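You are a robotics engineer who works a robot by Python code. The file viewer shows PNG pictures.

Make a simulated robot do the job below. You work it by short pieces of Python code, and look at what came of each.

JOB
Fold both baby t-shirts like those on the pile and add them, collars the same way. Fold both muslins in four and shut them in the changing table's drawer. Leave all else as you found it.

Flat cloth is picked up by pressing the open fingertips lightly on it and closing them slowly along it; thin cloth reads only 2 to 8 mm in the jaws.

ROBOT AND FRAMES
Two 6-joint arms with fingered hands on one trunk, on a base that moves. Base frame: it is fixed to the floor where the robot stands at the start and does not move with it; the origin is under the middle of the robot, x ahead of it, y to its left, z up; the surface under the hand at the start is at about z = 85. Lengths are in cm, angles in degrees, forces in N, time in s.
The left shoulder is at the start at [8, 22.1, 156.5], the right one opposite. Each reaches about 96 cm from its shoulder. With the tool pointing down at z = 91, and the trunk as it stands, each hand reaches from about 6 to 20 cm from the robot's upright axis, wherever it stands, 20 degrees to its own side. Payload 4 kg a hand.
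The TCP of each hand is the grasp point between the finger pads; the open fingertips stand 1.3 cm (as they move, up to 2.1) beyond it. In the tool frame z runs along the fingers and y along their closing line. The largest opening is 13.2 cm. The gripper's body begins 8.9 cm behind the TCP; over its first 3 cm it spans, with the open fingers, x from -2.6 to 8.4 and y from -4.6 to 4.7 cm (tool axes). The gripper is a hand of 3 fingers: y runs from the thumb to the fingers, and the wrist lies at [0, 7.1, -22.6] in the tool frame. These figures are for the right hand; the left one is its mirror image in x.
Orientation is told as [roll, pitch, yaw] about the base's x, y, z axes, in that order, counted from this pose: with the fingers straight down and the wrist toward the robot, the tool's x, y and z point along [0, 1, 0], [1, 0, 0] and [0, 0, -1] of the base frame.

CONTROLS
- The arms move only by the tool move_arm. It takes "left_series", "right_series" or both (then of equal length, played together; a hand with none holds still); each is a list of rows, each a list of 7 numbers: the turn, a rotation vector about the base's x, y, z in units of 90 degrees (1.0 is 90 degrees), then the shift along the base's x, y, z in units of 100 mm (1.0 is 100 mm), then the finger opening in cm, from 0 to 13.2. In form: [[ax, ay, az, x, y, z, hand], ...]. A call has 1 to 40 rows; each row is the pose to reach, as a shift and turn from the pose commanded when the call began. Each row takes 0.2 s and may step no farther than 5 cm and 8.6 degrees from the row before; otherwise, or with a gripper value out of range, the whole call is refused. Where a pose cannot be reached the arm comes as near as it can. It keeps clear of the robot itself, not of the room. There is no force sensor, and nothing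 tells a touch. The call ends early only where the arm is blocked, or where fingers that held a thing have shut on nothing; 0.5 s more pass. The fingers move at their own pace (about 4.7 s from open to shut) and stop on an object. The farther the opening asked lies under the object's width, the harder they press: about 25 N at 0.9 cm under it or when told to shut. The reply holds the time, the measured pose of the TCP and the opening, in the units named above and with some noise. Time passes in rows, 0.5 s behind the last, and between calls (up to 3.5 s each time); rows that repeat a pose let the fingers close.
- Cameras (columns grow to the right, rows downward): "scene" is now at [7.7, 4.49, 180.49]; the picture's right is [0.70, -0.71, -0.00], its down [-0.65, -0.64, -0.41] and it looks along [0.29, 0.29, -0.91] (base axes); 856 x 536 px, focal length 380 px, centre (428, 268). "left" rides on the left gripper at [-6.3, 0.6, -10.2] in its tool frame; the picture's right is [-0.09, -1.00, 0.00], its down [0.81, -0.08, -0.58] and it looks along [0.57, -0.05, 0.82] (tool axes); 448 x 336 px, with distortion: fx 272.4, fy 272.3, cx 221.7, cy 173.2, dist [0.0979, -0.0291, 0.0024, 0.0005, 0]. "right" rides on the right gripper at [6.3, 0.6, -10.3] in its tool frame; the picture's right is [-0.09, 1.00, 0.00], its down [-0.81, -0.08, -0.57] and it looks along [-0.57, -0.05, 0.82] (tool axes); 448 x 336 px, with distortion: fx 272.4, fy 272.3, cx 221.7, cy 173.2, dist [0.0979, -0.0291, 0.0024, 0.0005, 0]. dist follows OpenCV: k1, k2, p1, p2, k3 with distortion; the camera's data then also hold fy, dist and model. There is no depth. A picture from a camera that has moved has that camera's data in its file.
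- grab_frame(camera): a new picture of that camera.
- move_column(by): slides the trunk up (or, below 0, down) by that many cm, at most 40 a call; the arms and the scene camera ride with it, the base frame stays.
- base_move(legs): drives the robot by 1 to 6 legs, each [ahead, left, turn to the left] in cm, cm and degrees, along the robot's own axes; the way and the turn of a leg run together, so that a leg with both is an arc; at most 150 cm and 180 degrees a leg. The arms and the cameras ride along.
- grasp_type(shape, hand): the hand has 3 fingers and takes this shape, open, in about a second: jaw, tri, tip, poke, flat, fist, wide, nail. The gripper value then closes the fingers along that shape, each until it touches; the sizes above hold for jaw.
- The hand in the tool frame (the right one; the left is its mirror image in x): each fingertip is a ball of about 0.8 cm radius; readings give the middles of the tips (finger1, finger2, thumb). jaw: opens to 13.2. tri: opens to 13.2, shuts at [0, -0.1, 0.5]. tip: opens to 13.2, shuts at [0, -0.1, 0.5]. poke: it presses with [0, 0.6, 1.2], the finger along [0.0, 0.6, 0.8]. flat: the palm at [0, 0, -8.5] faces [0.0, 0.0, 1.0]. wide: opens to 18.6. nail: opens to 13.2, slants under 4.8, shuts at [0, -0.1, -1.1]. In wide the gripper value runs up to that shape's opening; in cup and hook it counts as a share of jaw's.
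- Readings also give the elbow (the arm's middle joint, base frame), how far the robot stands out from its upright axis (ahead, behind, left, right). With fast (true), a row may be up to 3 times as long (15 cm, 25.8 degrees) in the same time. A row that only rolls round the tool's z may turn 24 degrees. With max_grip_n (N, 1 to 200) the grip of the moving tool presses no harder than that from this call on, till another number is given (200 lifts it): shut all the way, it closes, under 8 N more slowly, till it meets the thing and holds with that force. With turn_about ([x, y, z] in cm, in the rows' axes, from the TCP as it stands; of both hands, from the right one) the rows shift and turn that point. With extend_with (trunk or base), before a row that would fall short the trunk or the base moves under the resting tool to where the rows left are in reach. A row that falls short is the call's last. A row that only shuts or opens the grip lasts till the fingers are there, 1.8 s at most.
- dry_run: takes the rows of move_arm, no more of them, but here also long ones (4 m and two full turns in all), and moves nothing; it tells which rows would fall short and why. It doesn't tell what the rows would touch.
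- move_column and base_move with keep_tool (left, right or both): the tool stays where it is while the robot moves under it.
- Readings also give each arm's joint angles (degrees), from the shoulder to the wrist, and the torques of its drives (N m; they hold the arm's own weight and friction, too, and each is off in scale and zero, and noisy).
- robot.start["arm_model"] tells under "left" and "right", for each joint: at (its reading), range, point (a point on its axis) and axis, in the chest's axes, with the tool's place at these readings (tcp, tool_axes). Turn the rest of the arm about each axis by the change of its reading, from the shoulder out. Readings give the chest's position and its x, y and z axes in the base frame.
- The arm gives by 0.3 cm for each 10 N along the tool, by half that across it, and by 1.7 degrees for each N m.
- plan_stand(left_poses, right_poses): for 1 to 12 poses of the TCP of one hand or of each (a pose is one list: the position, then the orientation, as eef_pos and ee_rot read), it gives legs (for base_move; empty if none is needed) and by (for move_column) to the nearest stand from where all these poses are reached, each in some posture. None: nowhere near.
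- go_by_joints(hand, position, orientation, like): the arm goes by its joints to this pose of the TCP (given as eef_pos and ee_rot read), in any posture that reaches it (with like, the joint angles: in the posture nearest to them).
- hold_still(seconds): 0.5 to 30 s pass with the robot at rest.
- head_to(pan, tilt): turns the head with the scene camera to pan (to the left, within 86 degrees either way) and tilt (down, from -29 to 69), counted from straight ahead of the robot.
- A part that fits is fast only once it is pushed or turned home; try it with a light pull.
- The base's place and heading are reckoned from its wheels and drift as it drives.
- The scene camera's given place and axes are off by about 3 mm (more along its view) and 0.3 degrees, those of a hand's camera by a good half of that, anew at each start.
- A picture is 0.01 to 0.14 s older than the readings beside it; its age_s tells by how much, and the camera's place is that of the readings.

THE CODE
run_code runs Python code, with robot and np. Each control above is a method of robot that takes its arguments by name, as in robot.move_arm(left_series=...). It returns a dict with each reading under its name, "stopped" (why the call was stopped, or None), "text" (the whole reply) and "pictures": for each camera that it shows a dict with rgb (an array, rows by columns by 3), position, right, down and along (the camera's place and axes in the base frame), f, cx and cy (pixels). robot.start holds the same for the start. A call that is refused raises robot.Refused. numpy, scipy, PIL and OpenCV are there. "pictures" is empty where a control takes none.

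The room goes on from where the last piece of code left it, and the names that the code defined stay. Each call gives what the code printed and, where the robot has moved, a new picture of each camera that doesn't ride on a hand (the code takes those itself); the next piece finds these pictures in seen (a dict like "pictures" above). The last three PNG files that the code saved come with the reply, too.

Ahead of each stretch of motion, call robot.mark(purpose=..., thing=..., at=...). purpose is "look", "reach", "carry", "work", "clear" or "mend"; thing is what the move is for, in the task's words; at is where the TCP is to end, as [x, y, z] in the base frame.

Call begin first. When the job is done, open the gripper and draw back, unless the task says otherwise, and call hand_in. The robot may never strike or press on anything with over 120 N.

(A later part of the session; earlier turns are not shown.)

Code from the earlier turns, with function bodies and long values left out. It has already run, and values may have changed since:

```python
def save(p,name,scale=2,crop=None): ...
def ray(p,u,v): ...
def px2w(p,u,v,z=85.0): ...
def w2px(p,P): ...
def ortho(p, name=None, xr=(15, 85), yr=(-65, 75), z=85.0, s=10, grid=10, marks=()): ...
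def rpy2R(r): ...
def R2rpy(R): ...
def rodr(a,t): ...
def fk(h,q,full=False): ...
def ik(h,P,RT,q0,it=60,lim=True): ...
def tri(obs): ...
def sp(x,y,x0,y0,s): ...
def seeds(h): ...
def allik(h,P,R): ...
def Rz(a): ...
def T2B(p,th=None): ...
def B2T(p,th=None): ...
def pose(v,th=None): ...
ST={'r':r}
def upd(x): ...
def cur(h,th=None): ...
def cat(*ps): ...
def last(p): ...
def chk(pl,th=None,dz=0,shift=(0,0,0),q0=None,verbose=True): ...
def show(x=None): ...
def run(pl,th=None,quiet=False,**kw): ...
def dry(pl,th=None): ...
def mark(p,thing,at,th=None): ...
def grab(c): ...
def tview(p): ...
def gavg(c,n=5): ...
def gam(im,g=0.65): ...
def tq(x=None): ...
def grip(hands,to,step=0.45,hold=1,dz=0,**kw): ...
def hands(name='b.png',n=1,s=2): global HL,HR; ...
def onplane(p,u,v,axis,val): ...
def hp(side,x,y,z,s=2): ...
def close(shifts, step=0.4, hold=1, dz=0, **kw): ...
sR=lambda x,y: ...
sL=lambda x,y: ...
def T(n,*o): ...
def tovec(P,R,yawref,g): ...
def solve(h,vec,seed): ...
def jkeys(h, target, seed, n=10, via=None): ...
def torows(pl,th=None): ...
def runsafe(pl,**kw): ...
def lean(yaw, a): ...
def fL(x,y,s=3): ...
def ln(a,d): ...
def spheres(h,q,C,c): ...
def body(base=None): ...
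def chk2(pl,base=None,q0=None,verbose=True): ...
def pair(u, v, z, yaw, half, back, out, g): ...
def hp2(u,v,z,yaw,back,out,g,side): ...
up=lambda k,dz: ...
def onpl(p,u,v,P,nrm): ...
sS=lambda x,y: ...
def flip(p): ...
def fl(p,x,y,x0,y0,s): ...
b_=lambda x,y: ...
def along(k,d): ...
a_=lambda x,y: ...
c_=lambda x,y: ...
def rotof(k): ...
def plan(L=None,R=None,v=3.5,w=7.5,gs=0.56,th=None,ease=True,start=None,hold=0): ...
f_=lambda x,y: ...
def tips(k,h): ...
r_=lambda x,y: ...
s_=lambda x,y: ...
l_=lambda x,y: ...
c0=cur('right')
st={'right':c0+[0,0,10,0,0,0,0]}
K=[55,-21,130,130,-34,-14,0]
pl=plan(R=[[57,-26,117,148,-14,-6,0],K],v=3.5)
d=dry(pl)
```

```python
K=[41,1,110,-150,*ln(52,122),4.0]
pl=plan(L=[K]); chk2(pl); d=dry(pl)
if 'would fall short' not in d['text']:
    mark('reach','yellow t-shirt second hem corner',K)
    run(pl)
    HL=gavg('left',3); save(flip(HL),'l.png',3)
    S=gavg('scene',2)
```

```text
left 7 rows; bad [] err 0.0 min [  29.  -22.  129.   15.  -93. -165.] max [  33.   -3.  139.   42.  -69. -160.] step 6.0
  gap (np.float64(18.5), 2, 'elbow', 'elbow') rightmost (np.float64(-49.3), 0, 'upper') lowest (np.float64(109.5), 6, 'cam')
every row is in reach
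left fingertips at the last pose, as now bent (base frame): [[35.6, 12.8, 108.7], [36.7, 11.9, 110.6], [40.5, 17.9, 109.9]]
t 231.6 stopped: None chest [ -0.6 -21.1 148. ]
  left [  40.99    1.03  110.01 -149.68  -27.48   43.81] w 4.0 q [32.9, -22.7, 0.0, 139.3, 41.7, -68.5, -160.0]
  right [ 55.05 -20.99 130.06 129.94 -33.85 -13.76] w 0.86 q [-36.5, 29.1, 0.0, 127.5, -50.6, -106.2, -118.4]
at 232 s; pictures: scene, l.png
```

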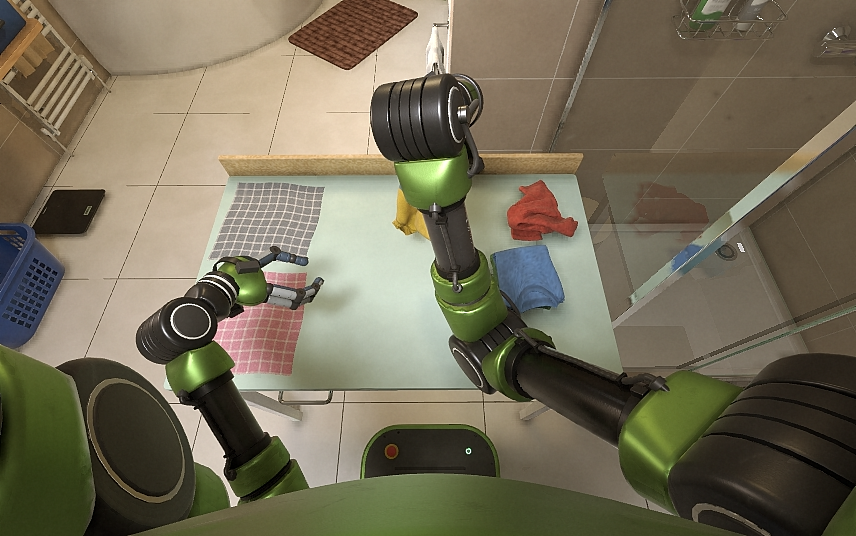

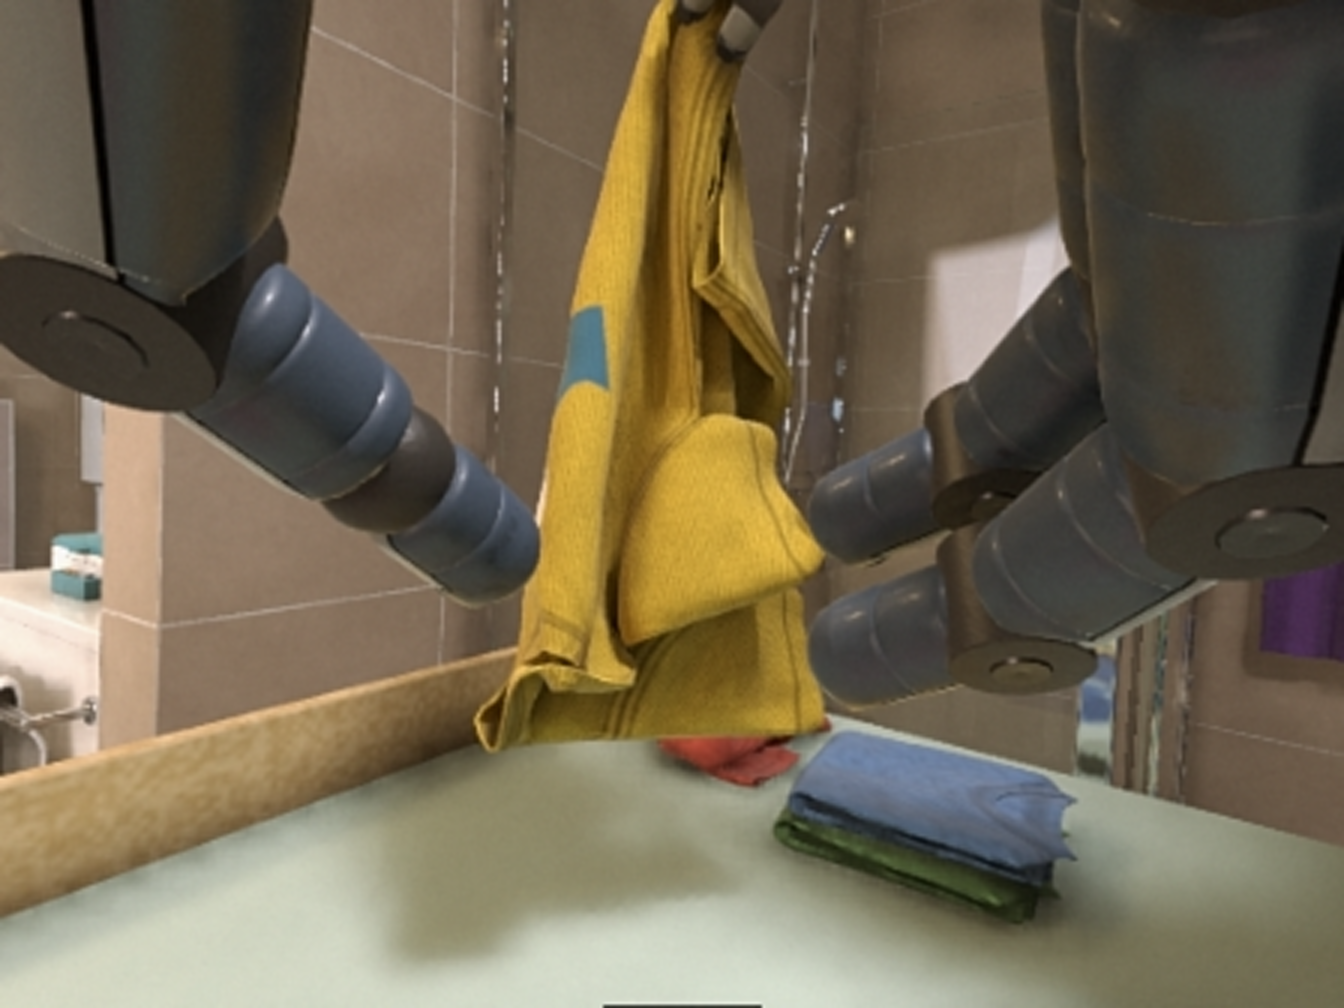

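```python
HL=gavg('left',8); HR=gavg('right',8); S=gavg('scene',4)
save(gam(flip(HL)[0:170,190:290],.8),'l.png',7)
save(gam(HR['rgb'][0:200,130:320],.6),'r.png',5)
print(HL['position'],HR['position'])
p=fl(HL,697,285,0,0,3)
for u_ in (48,50,52,54,56): 
    X=onplane(*p,0,u_); print(X.round(1),w2px(HR,X).round(),w2px(S,X).round())
```

```text
[ 34.26638193  10.98611713 111.47      ] [ 45.34719823 -26.46736883 134.63      ]
[ 48.   -9.8 116.1] [497. -50.] [363. 223.]
[ 50.  -12.9 116.8] [427. -44.] [380. 211.]
[ 52.  -15.9 117.5] [358. -37.] [397. 200.]
[ 54.  -18.9 118.2] [291. -31.] [414. 189.]
[ 56.  -21.9 118.9] [225. -26.] [430. 178.]
at 232 s; pictures: l.png, r.png
```

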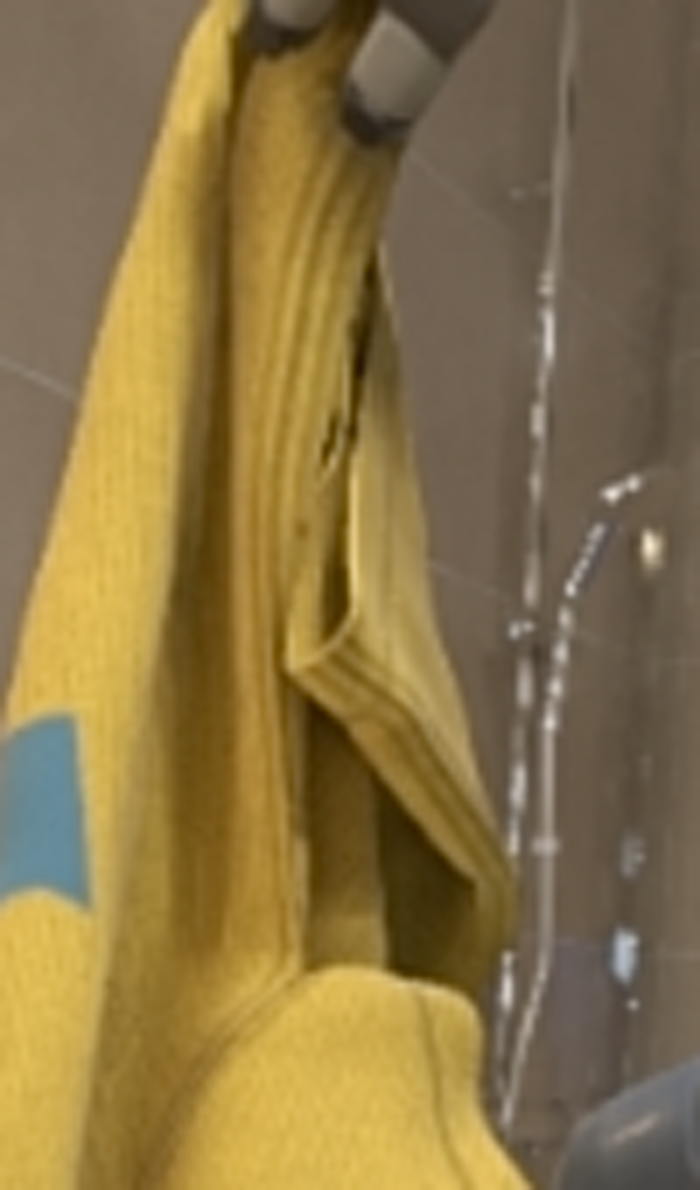

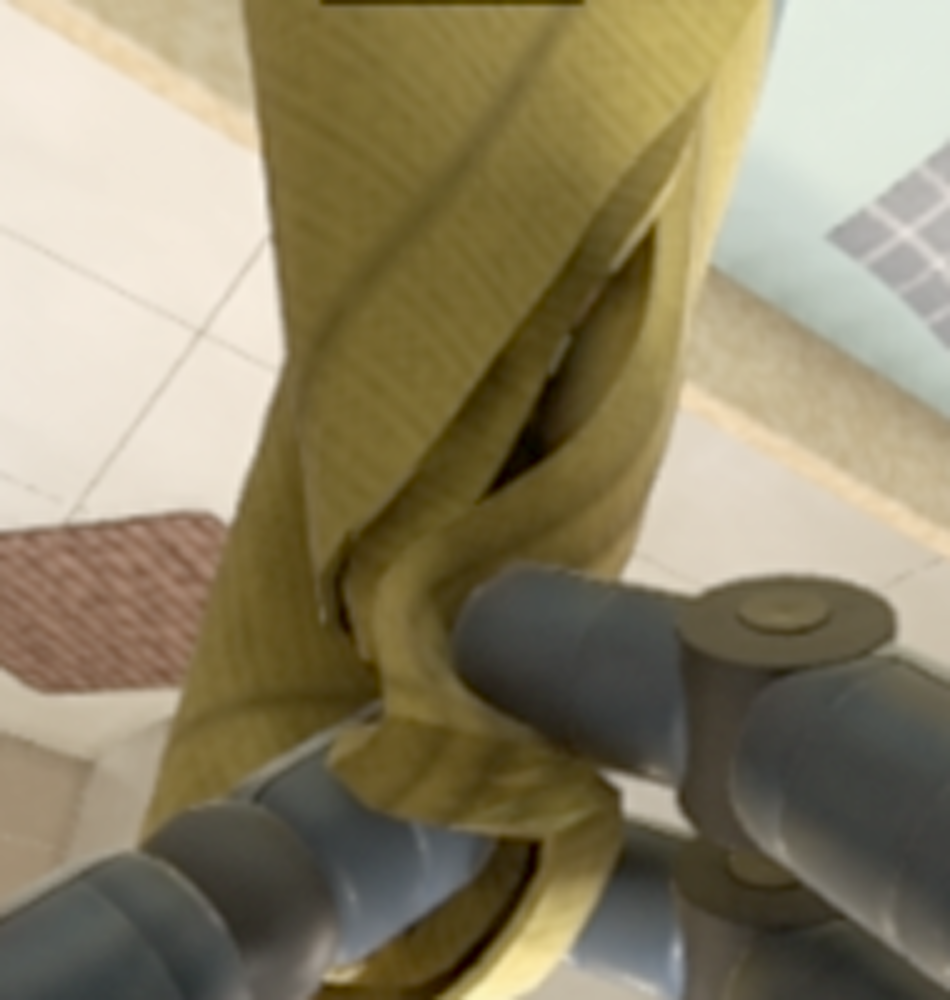

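```python
R_=[[60,-25,127,165,-22,-8,0],[64,-28,120,188,-10,-5,0],[59,-22,111.5,200,-5,-2,0],[50,-13,99.5,205,-3,0,0],[41,-5,89.5,208,-3,0,0]]
c=cur('left')
L_=[[40,8,109,-145,-20,36,4],[40,14,107,-140,-10,28,4],[42,17,105,-135,-4,22,4],[45,19,103,-132,0,20,4],[48,19,102,-130,2,18,4]]
pl=plan(L=L_,R=R_,v=3.2); Q=chk2(pl); d=dry(pl)
```

```text
left 24 rows; bad [] err 0.0 min [  29.  -21.  109.   -1.  -95. -162.] max [  41.   10.  139.   41.  -70. -155.] step 4.0
right 24 rows; bad [8, 9, 10, 11, 12, 13, 14, 15] err 2.3 min [ -53.    9.   87.  -49. -104. -172.] max [ -16.   31.  126.   -1.  -59. -121.] step 7.0
  gap (np.float64(5.9), 23, 'elbow', 'wrist') rightmost (np.float64(-49.3), 0, 'upper') lowest (np.float64(97.2), 23, 'palm')
right hand would fall short: row 10, 11, 12, 13, 14, 15 (row 10: joint 6 at its end (1 is at the shoulder); short by 2.7 cm and 6.0 degrees; another posture of the arm reaches the last pose; with extend_with the robot looks for a place from which the rows are in reach)
left fingertips at the last pose, as now bent (base frame): [[36.2, 32.3, 102.1], [38.5, 31.6, 102.5], [39.3, 37.1, 100.9]]
right fingertips at the last pose, as now bent (base frame): [[40.6, 8.4, 89.2], [38.8, 10.0, 89.1], [40.5, 10.1, 89.5]]
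at 232 s; pictures: scene
```

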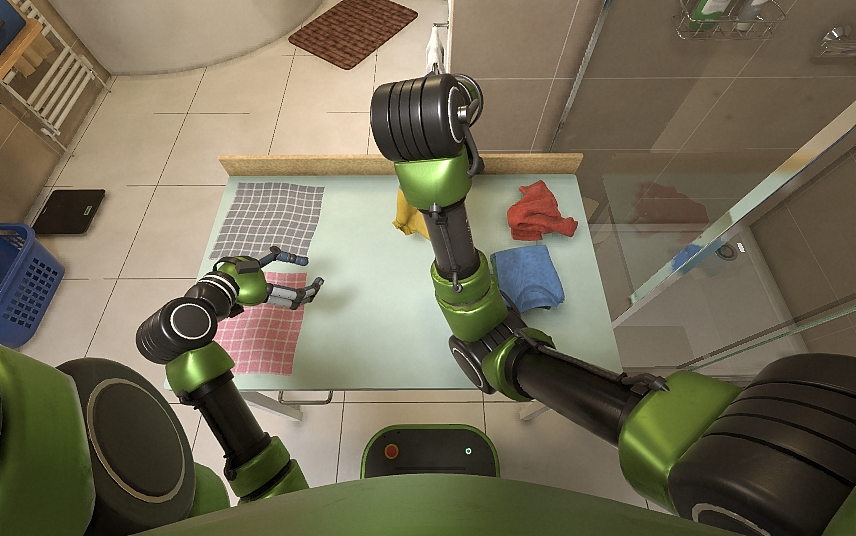

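```python
def best(h,p,yaws,leans,seed=None,base=None):
    x=ST['r']; C,c=body(base); seed=np.array(x[h+'_joint angles'] if seed is None else seed,float)
    for l in leans:
        ok=[]; q=seed
        for y in yaws:
            P,R=pose([*p,y,*l,0]); q1,e=ik(h,C.T@(P-c),C.T@R,q,200)
            if e<.05 and abs(q1[6])<170 and abs(q1[5])<114: ok.append(y); q=q1
        print(p,l,(min(ok),max(ok)) if ok else None)
for p in ([63,-26,120],[58,-20,111],[50,-12,99]):
    best('right',p,range(140,240,4),[(0,0),(-10,0),(10,0),(0,10),(0,-10),(10,10),(-10,15),(0,20),(15,20)])
```

```text
[63, -26, 120] (0, 0) (140, 184)
[63, -26, 120] (-10, 0) (140, 184)
[63, -26, 120] (10, 0) (140, 184)
[63, -26, 120] (0, 10) (140, 176)
[63, -26, 120] (0, -10) (140, 188)
[63, -26, 120] (10, 10) (140, 176)
[63, -26, 120] (-10, 15) (140, 176)
[63, -26, 120] (0, 20) (140, 172)
[63, -26, 120] (15, 20) (140, 172)
[58, -20, 111] (0, 0) (140, 192)
[58, -20, 111] (-10, 0) (140, 192)
[58, -20, 111] (10, 0) (140, 192)
[58, -20, 111] (0, 10) (140, 188)
[58, -20, 111] (0, -10) (140, 196)
[58, -20, 111] (10, 10) (140, 188)
[58, -20, 111] (-10, 15) (140, 188)
[58, -20, 111] (0, 20) (140, 184)
[58, -20, 111] (15, 20) (140, 184)
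[50, -12, 99] (0, 0) (140, 204)
[50, -12, 99] (-10, 0) (140, 208)
[50, -12, 99] (10, 0) (140, 204)
[50, -12, 99] (0, 10) (140, 204)
[50, -12, 99] (0, -10) (140, 204)
[50, -12, 99] (10, 10) (140, 204)
[50, -12, 99] (-10, 15) (140, 208)
[50, -12, 99] (0, 20) (140, 204)
[50, -12, 99] (15, 20) (140, 204)
at 232 s; pictures: none, as the robot has not moved
```

```python
R_=[[59,-25,127,162,-22,-10,0],[63,-29,120,182,-8,-8,0],[62,-21,111,190,-4,-6,0],[58,-11,100,202,-3,-3,0],[51,-4,91.5,210,-3,-3,0],[41,-3,88.8,210,-3,-5,0]]
L_=[[40,8,109,-145,-20,36,4],[40,14,107,-140,-10,28,4],[43,18,105,-135,-4,22,4],[47,21,104,-132,0,20,4],[50,22,103,-130,2,18,4],[52,21,102,-130,2,18,4]]
pl=plan(L=L_,R=R_,v=3.2); Q=chk2(pl); d=dry(pl)
if 'would fall short' not in d['text']:
    mark('mend','yellow t-shirt: lay it front down',R_[-1])
    run(pl)
    S=gavg('scene',4); save(S,'s.png',4,crop=(300,170,520,370))
    hands('h.png',3)
```

```text
left 26 rows; bad [] err 0.0 min [  29.  -21.  100.   -1.  -95. -162.] max [  41.   17.  139.   41.  -70. -155.] step 4.0
right 26 rows; bad [] err 0.0 min [ -53.    9.   76.  -49. -104. -169.] max [ -14.   31.  127.   -2.  -52. -121.] step 7.0
  gap (np.float64(5.0), 25, 'elbow', 'wrist') rightmost (np.float64(-49.3), 0, 'upper') lowest (np.float64(96.4), 25, 'palm')
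every row is in reach
left fingertips at the last pose, as now bent (base frame): [[39.3, 35.6, 102.1], [41.5, 34.8, 102.5], [42.3, 40.4, 100.9]]
right fingertips at the last pose, as now bent (base frame): [[39.9, 10.4, 88.4], [38.1, 11.9, 88.5], [39.7, 12.0, 88.8]]
t 237.2 stopped: None chest [ -0.5 -21.  148. ]
  left [  51.99   20.97  101.96 -130.22    2.05   18.15] w 4.0 q [28.7, 16.2, 0.0, 101.1, -0.9, -90.7, -155.2]
  right [ 41.01  -2.96  88.76 209.93  -2.98  -5.05] w 0.83 q [-53.1, 8.5, 0.0, 86.4, -17.5, -52.8, -150.9]
at 237 s; pictures: scene, s.png, h.png
```

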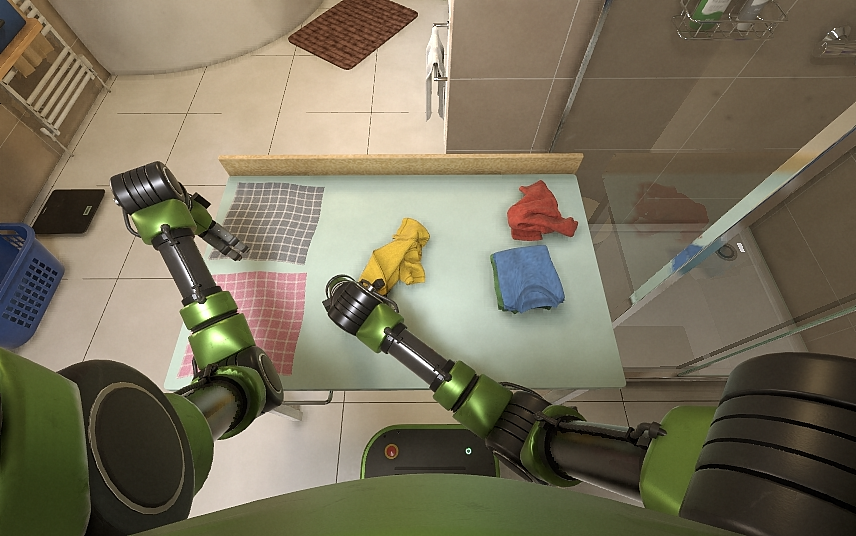

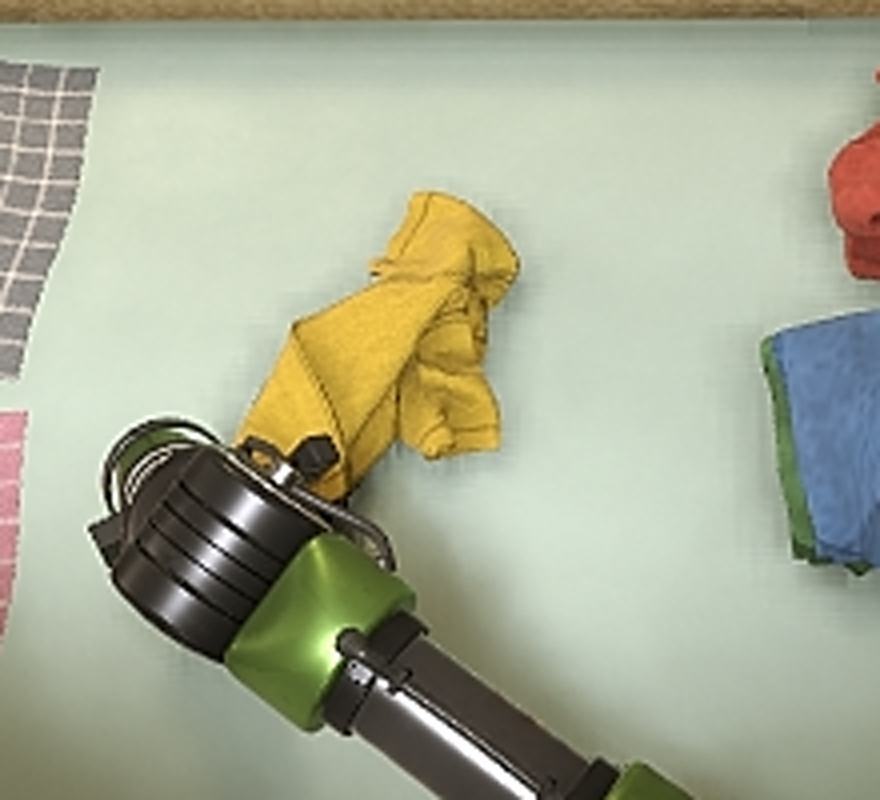

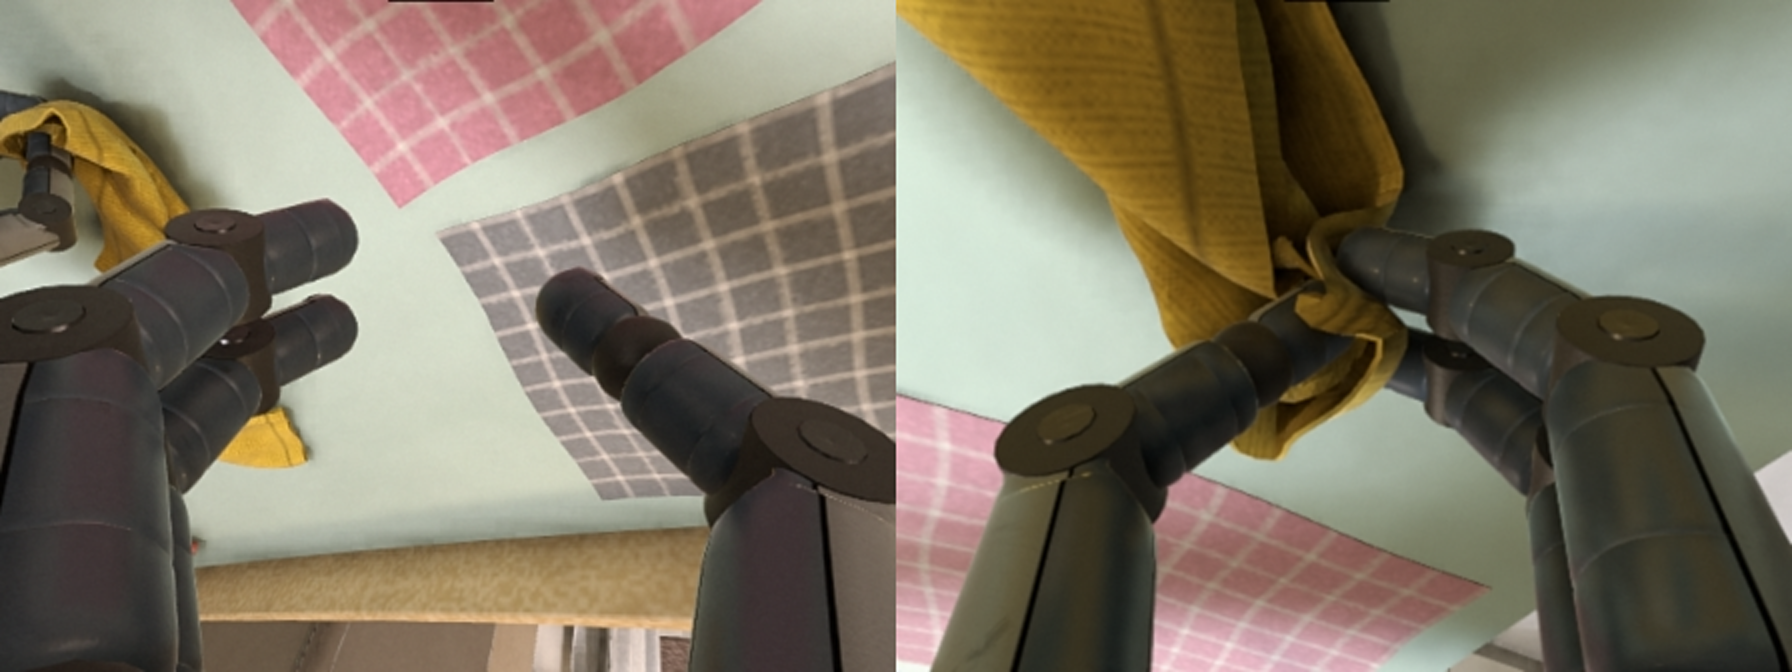

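```python
mark('clear','yellow t-shirt',[37,-14,100])
pl=plan(R=[[40.5,-2.8,87.6,210,-3,-5,0.6],[40.3,-2.9,87.6,210,-3,-5,3.4]],v=2,gs=0.6,ease=False)
pl=cat(pl,plan(R=[[39.8,-3.2,92,208,-3,-5,3.6],[37,-20,100,165,0,-8,3.6]],start=last(pl),v=3.5))
chk2(pl); run(pl)
S=gavg('scene',8); save(S,'s.png',6,crop=(330,200,470,350))
HR=gavg('right',4); save(flip(HR),'r.png',3)
```

```text
right 15 rows; bad [] err 0.0 min [ -54.   -6.   84.  -28.  -90. -150.] max [ -44.    9.  123.  -18.  -51. -125.] step 7.0
  gap (np.float64(3.9), 7, 'elbow', 'wrist') rightmost (np.float64(-51.6), 14, 'elbow') lowest (np.float64(95.2), 0, 'palm')
t 241.9 stopped: None chest [ -0.5 -21.1 148. ]
  left [  52.     20.96  101.96 -130.22    2.05   18.15] w 4.0 q [28.7, 16.2, 0.0, 101.1, -0.9, -90.7, -155.2]
  right [ 36.96 -20.   100.01 165.05  -0.    -8.17] w 3.46 q [-44.1, -6.6, 0.0, 123.9, -28.1, -89.6, -125.3]
at 242 s; pictures: scene, s.png, r.png
```

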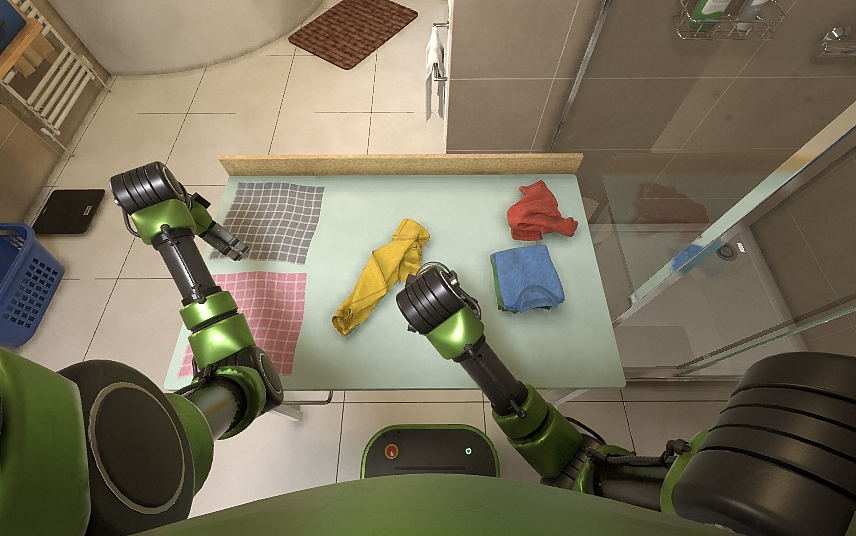

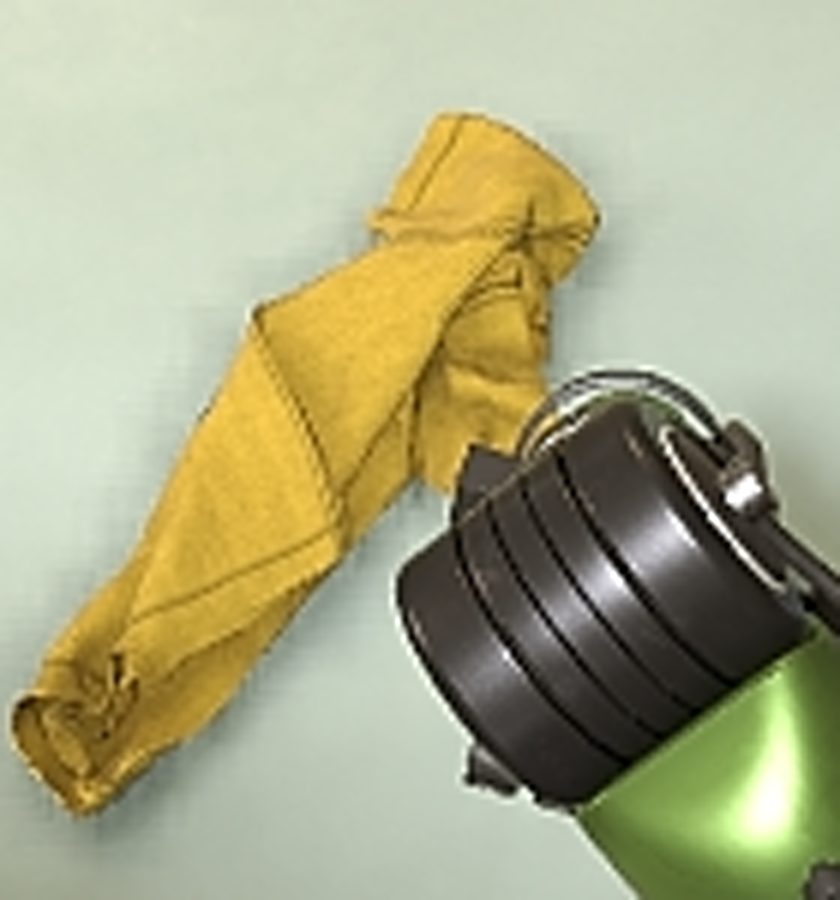

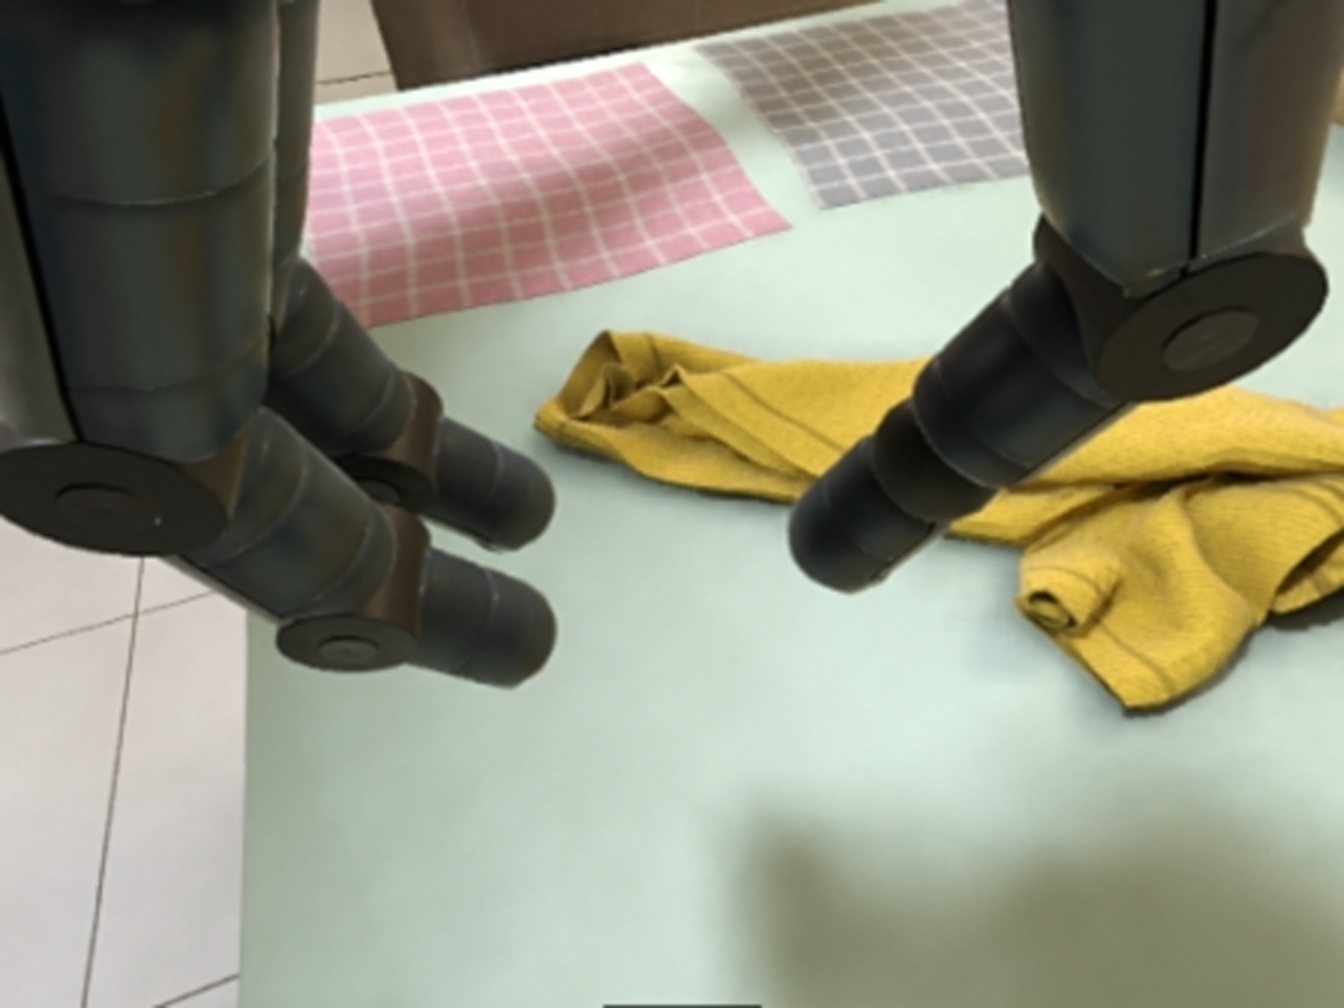

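```python
s_=lambda x,y:(S,*sp(x,y,330,200,6))
for p in [(335,555),(255,310),(130,680),(85,812),(15,710),(525,235),(440,115)]: print(p,px2w(*s_(*p),87).round(1),px2w(*s_(*p),89).round(1))
f_=lambda x,y:fl(HR,x,y,0,0,3)
T('mid',f_(680,370),s_(120,655)); T('B',f_(537,425),s_(85,812)); T('crease',f_(608,332),s_(20,700))
pre=[47.5,-7.5,96,-85,*lean(-85,10),3.2]
pl=plan(L=[[50,8,101,-105,0,14,3.5],pre],R=[[36,-25,100,158,0,-10,3.6],[35,-29,99,150,0,-12,3.6]]); chk2(pl); d=dry(pl)
```

```text
(335, 555) [ 47.6 -11.   87. ] [ 46.7 -11.2  89. ]
(255, 310) [59.3 -7.  87. ] [58.1 -7.3 89. ]
(130, 680) [42.2 -3.1 87. ] [41.4 -3.5 89. ]
(85, 812) [36.7 -1.8 87. ] [36.1 -2.3 89. ]
(15, 710) [40.9  1.4 87. ] [40.2  0.8 89. ]
(525, 235) [ 63.  -18.7  87. ] [ 61.7 -18.8  89. ]
(440, 115) [ 69.5 -14.8  87. ] [ 68.1 -14.9  89. ]
mid [42.8 -2.9 88.3] [array([ 0.3, -0.2]), array([ 0. , -0.2])]
B [36.9 -1.7 86.5] [array([-0.1,  0.1]), array([0. , 0.1])]
crease [40.9  0.9 88.2] [array([ 0., -0.]), array([ 0., -0.])]
left 10 rows; bad [7, 8, 9] err 1.2 min [ -15.    7.  102.  -32. -115. -150.] max [ 26.  15. 110.  -4. -92. -83.] step 10.0
right 10 rows; bad [] err 0.0 min [ -43.  -17.  124.  -28.  -90. -125.] max [ -31.   -7.  131.  -25.  -89. -120.] step 2.0
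  gap (np.float64(12.7), 9, 'wrist', 'box') rightmost (np.float64(-55.7), 9, 'elbow') lowest (np.float64(103.5), 9, 'palm')
left hand would fall short: row 9, 10 (row 9: joint 5 at its end (1 is at the shoulder); short by 2.4 cm and 3.0 degrees; the last pose is in reach with the trunk moved by 5.0 cm; with extend_with the robot looks for a place from which the rows are in reach)
left fingertips at the last pose, as now bent (base frame): [[47.3, 6.6, 96.0], [49.4, 7.6, 96.0], [45.9, 12.2, 95.2]]
right fingertips at the last pose, as now bent (base frame): [[40.2, -15.5, 98.6], [40.6, -13.2, 99.0], [45.6, -15.2, 98.4]]
at 242 s; pictures: scene
```

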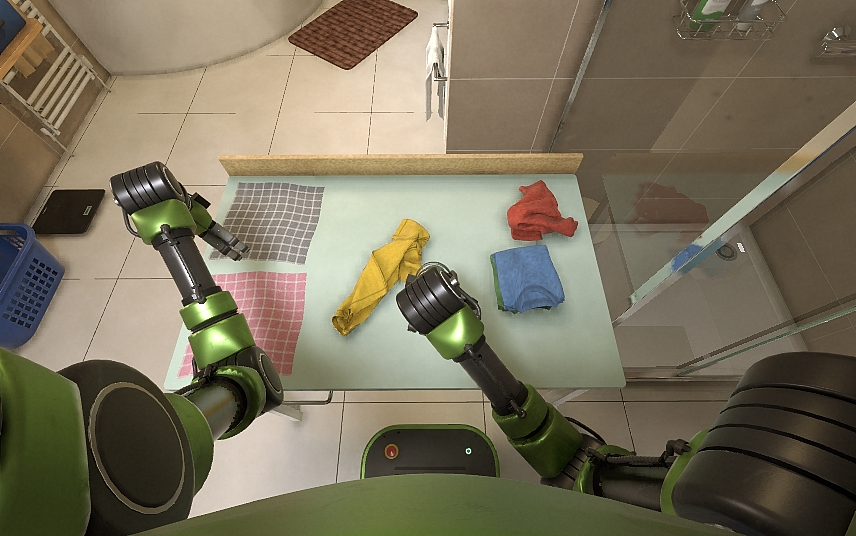

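```python
mark('reach','yellow t-shirt left hem corner',pre)
upd(robot.move_column(by=7)); show()
pl=plan(L=[[50,7,104,-107,0,14,3.5],pre],R=[[36,-25,104,158,0,-10,3.6],[35,-29,101,150,0,-12,3.6]]); chk2(pl); d=dry(pl)
if 'would fall short' not in d['text']:
    run(pl); HL=gavg('left',4); save(flip(HL),'l.png',3)
```

```text
t 243.2 stopped: None chest [ -0.6 -21.1 155. ]
  left [  52.     20.94  108.96 -130.22    2.05   18.15] w 4.0 q [28.7, 16.2, 0.0, 101.0, -0.9, -90.6, -155.2]
  right [ 36.95 -20.03 107.02 165.06  -0.07  -8.05] w 3.46 q [-44.1, -6.5, 0.0, 123.9, -28.1, -89.6, -125.4]
left 11 rows; bad [] err 0.0 min [ -15.    5.   92.  -30. -107. -151.] max [ 27.  15. 106.  -4. -91. -76.] step 8.0
right 11 rows; bad [] err 0.0 min [ -43.  -19.  123.  -28.  -89. -125.] max [ -31.   -7.  125.  -25.  -81. -117.] step 2.0
  gap (np.float64(12.1), 10, 'wrist', 'box') rightmost (np.float64(-56.3), 10, 'elbow') lowest (np.float64(103.5), 10, 'palm')
every row is in reach
left fingertips at the last pose, as now bent (base frame): [[47.2, 6.6, 96.0], [49.4, 7.6, 96.0], [45.9, 12.2, 95.2]]
right fingertips at the last pose, as now bent (base frame): [[40.2, -15.5, 100.6], [40.6, -13.2, 101.0], [45.6, -15.2, 100.3]]
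t 246.5 stopped: None chest [ -0.6 -21.2 155. ]
  left [ 47.45  -7.59  96.04 -84.92  -0.68   9.88] w 3.13 q [-15.5, 5.7, 0.0, 93.1, -29.4, -108.1, -76.2]
  right [ 34.98 -29.01 100.98 150.07  -0.12 -11.89] w 3.46 q [-31.7, -19.1, 0.0, 124.7, -25.5, -80.5, -116.4]
at 246 s; pictures: scene, l.png
```

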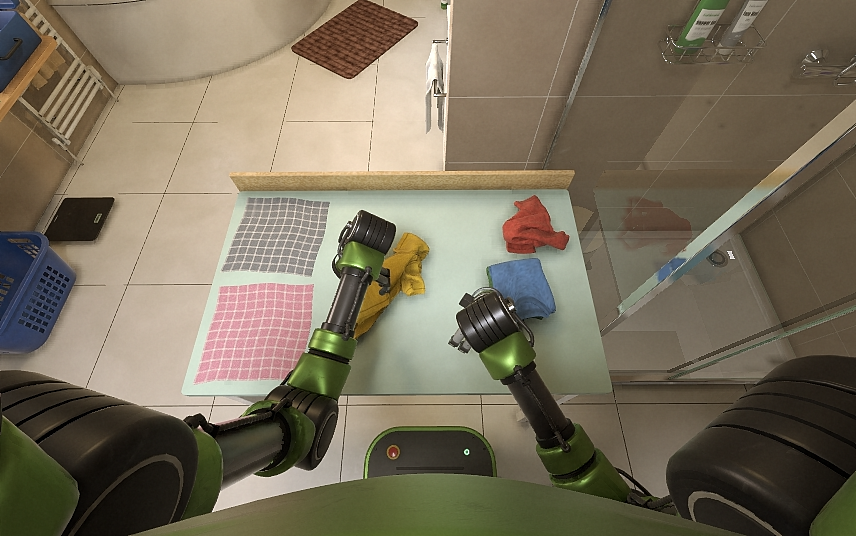

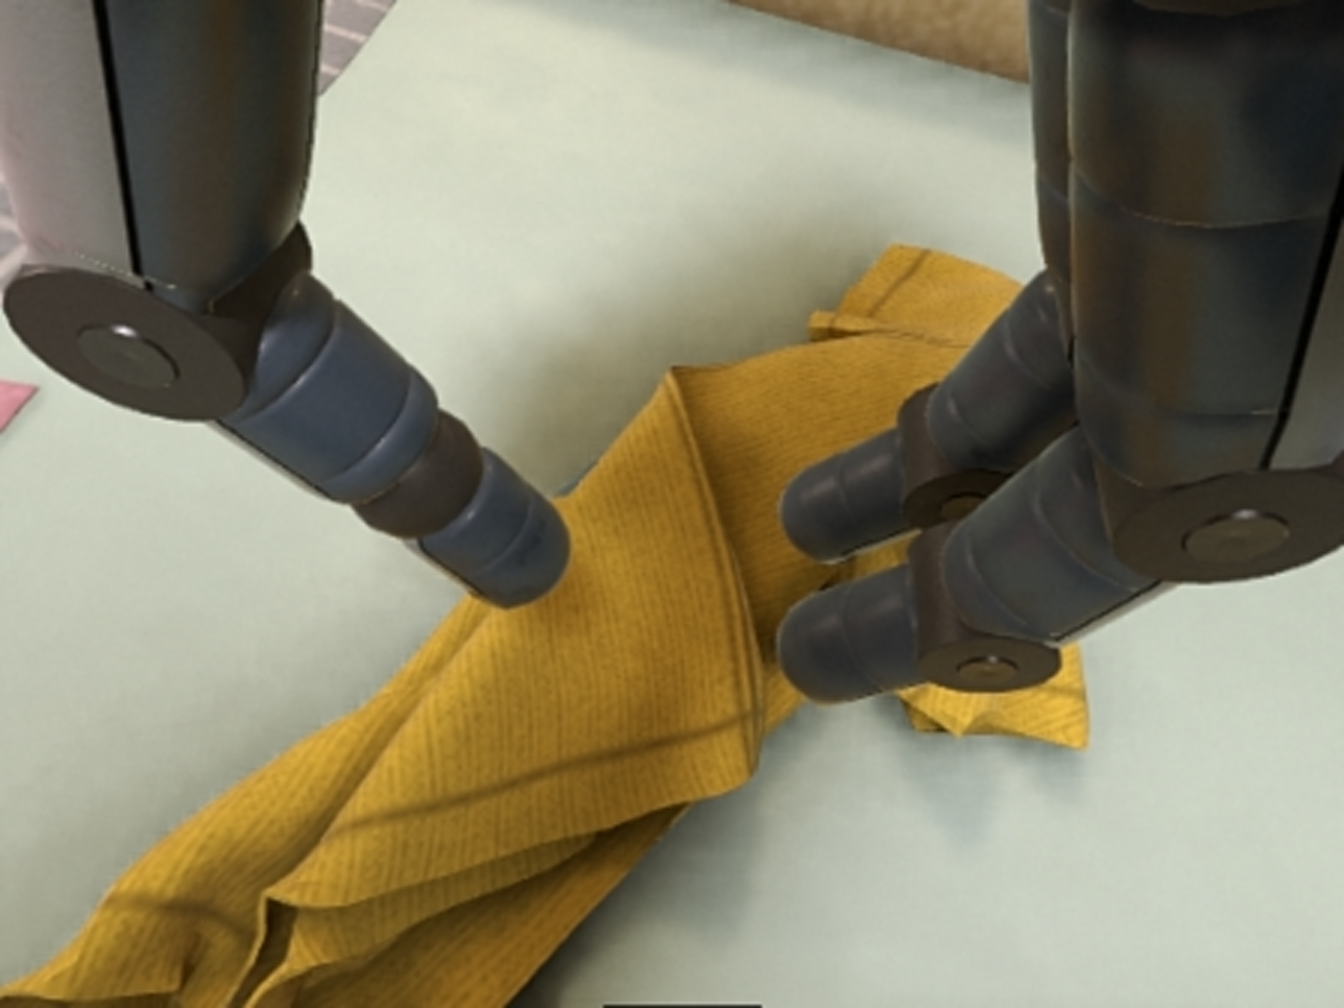

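```python
l_=lambda x,y:fl(HL,x,y,0,0,3)
T('A',l_(750,778),s_(335,560)); T('Astitch',l_(758,712),s_(340,520)); T('fold',l_(672,368),s_(255,308)); T('mid',l_(270,895),s_(120,655)); T('slvB',l_(1088,747),(HR,447-(1130/3),335-710/3))
HR2=gavg('right',6); save(flip(HR2),'r.png',3)
```

```text
A [ 47.1 -11.   87.3] [array([-1. ,  1.7]), array([-0.2,  0.5])]
Astitch [ 48.9 -11.1  86.9] [array([-1.3,  3. ]), array([-0.2,  0.9])]
fold [59.8 -6.9 86.2] [array([-0.1, -0.1]), array([-0., -0.])]
mid [42.6 -2.7 88.9] [array([-6.1, -2.5]), array([-1.4, -0.3])]
slvB [ 50.5 -20.3  85.8] [array([-0.1,  0.3]), array([ 0.3, -0.1])]
at 246 s; pictures: r.png
```

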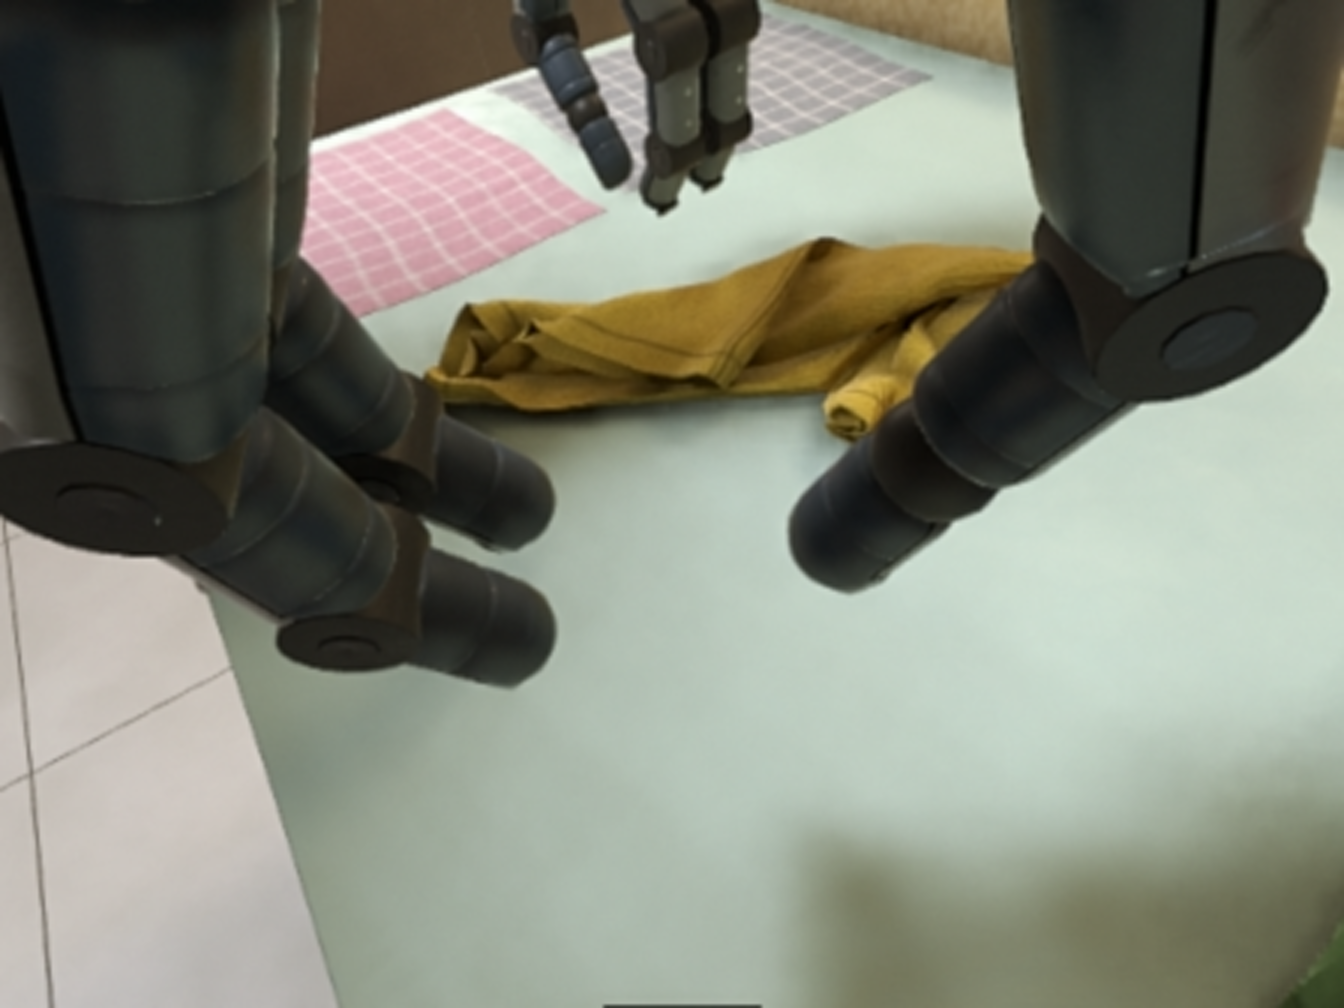

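```python
save(gam(flip(HR2)[70:150,165:290],.7),'r.png',10)
r_=lambda x,y:fl(HR2,x,y,0,0,3)
T('A',l_(750,778),r_(724,386)); T('Astitch',l_(758,712),r_(738,350)); T('fold',l_(672,368),r_(826,238)); T('mid',l_(270,895),r_(533,320))
def epi(a,name):
    pass
for yw,l in((-120,22),(-130,22),(-110,18),(-120,15)):
    k=[47.5,-10,88,yw,*ln(l,yw),3.6]; print(yw,l,solve('left',k,ST['r']['left_joint angles']))
```

```text
A [ 47.6 -11.3  86.4] [array([-1.9,  3.9]), array([ 1.9, -1.1])]
Astitch [ 48.7 -11.   87.6] [array([-1.9,  3.7]), array([ 1.8, -1.2])]
fold [58.  -6.8 88. ] [array([ 0.4, -1. ]), array([-0.4,  0.5])]
mid [42.9 -2.1 87.9] [array([-2.3,  2.9]), array([ 1.1, -0.2])]
-120 22 (array([-35.3945729 ,   6.69832531,   0.        ,  69.27827205, -61.38553852, -88.37361607, -74.95554626]), np.float64(0.00012498727826039047))
-130 22 (array([-35.4457835 ,   2.3728672 ,   0.        ,  74.50623748, -63.19750706, -80.21546809, -80.25277336]), np.float64(0.00010865210601093849))
-110 18 (array([-33.04196169,   9.95299145,   0.        ,  66.86758234, -55.67782313, -94.02251215, -71.73050981]), np.float64(6.812646837386507e-05))
-120 15 (array([-32.07629846,   5.45266089,   0.        ,  73.79468945, -55.03121958, -85.79939489, -79.80488202]), np.float64(0.007269701830583209))
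at 246 s; pictures: r.png
```

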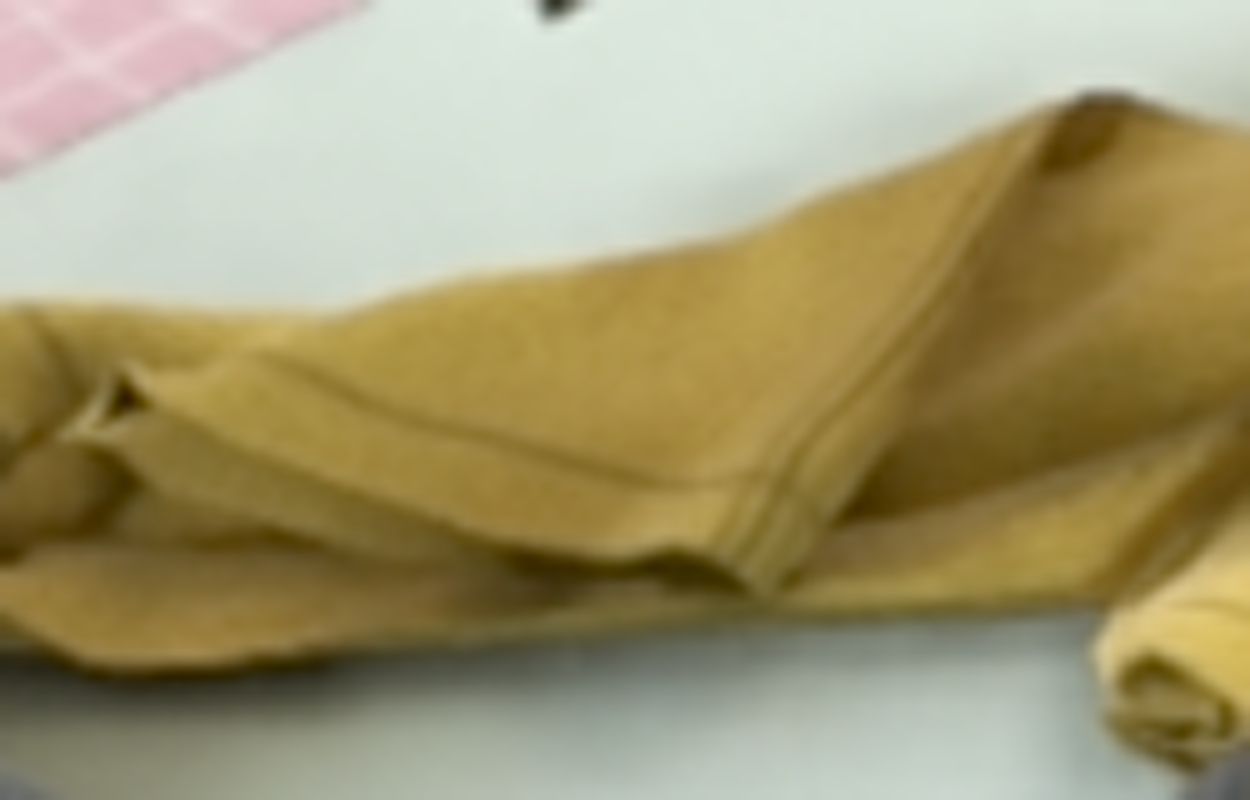

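```python
def curve3(A,B,n=60):
    # A,B: lists of (pic,u,v) along the same curve; for each of A the best match on B
    Bp=np.array([b[1:] for b in B]); t=np.linspace(0,len(B)-1,n); Bi=np.c_[np.interp(t,range(len(B)),Bp[:,0]),np.interp(t,range(len(B)),Bp[:,1])]
    for a in A:
        r=[tri([a,(B[0][0],*b)]) for b in Bi]; e=[np.abs(np.array(x[1])).sum() for x in r]; i=int(np.argmin(e)); print(r[i][0].round(1),round(e[i],1),round(t[i],1))
rz=lambda x,y:fl(HR2,x,y,165,70,10)
curve3([l_(*p) for p in [(757,712),(748,640),(733,570),(710,490),(688,420)]],[rz(*p) for p in [(735,570),(765,490),(800,430),(860,360),(940,270),(1000,180),(1050,120)]])
print('ridge, B edge on planes')
for p in [(840,520),(1000,480),(1200,420)]: print(p,[px2w(*rz(*p),z).round(1).tolist() for z in (86,86.5)])
for p in [(700,615),(1000,608),(300,665)]: print(p,[px2w(*rz(*p),z).round(1).tolist() for z in (85.2,86)])
for p in [(770,735),(800,705),(690,805),(600,900)]: print(p,[px2w(*l_(*p),z).round(1).tolist() for z in (85.5,86)])
for p in [(825,585),(850,560)]: print(p,[px2w(*l_(*p),z).round(1).tolist() for z in (86,87)])
```

```text
[ 48.4 -10.8  87.7] 0.1 1.1
[ 49.9 -10.3  88.1] 0.1 2.5
[51.6 -9.6 88.2] 1.0 3.5
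[53.8 -8.7 88.4] 0.1 4.6
[55.9 -7.7 88.5] 0.0 5.8
ridge, B edge on planes
(840, 520) [[49.9, -10.4, 86.0], [49.5, -10.9, 86.5]]
(1000, 480) [[52.1, -11.2, 86.0], [51.7, -11.7, 86.5]]
(1200, 420) [[55.1, -12.1, 86.0], [54.6, -12.6, 86.5]]
(700, 615) [[47.7, -9.9, 85.2], [47.1, -10.7, 86.0]]
(1000, 608) [[50.9, -12.7, 85.2], [50.2, -13.4, 86.0]]
(300, 665) [[42.7, -6.8, 85.2], [42.3, -7.7, 86.0]]
(770, 735) [[48.7, -11.7, 85.5], [48.5, -11.6, 86.0]]
(800, 705) [[49.7, -12.4, 85.5], [49.5, -12.3, 86.0]]
(690, 805) [[46.5, -9.9, 85.5], [46.4, -9.9, 86.0]]
(600, 900) [[44.1, -8.3, 85.5], [44.1, -8.2, 86.0]]
(825, 585) [[53.3, -12.7, 86.0], [52.7, -12.4, 87.0]]
(850, 560) [[54.3, -13.4, 86.0], [53.7, -13.1, 87.0]]
at 246 s; pictures: none, as the robot has not moved
```

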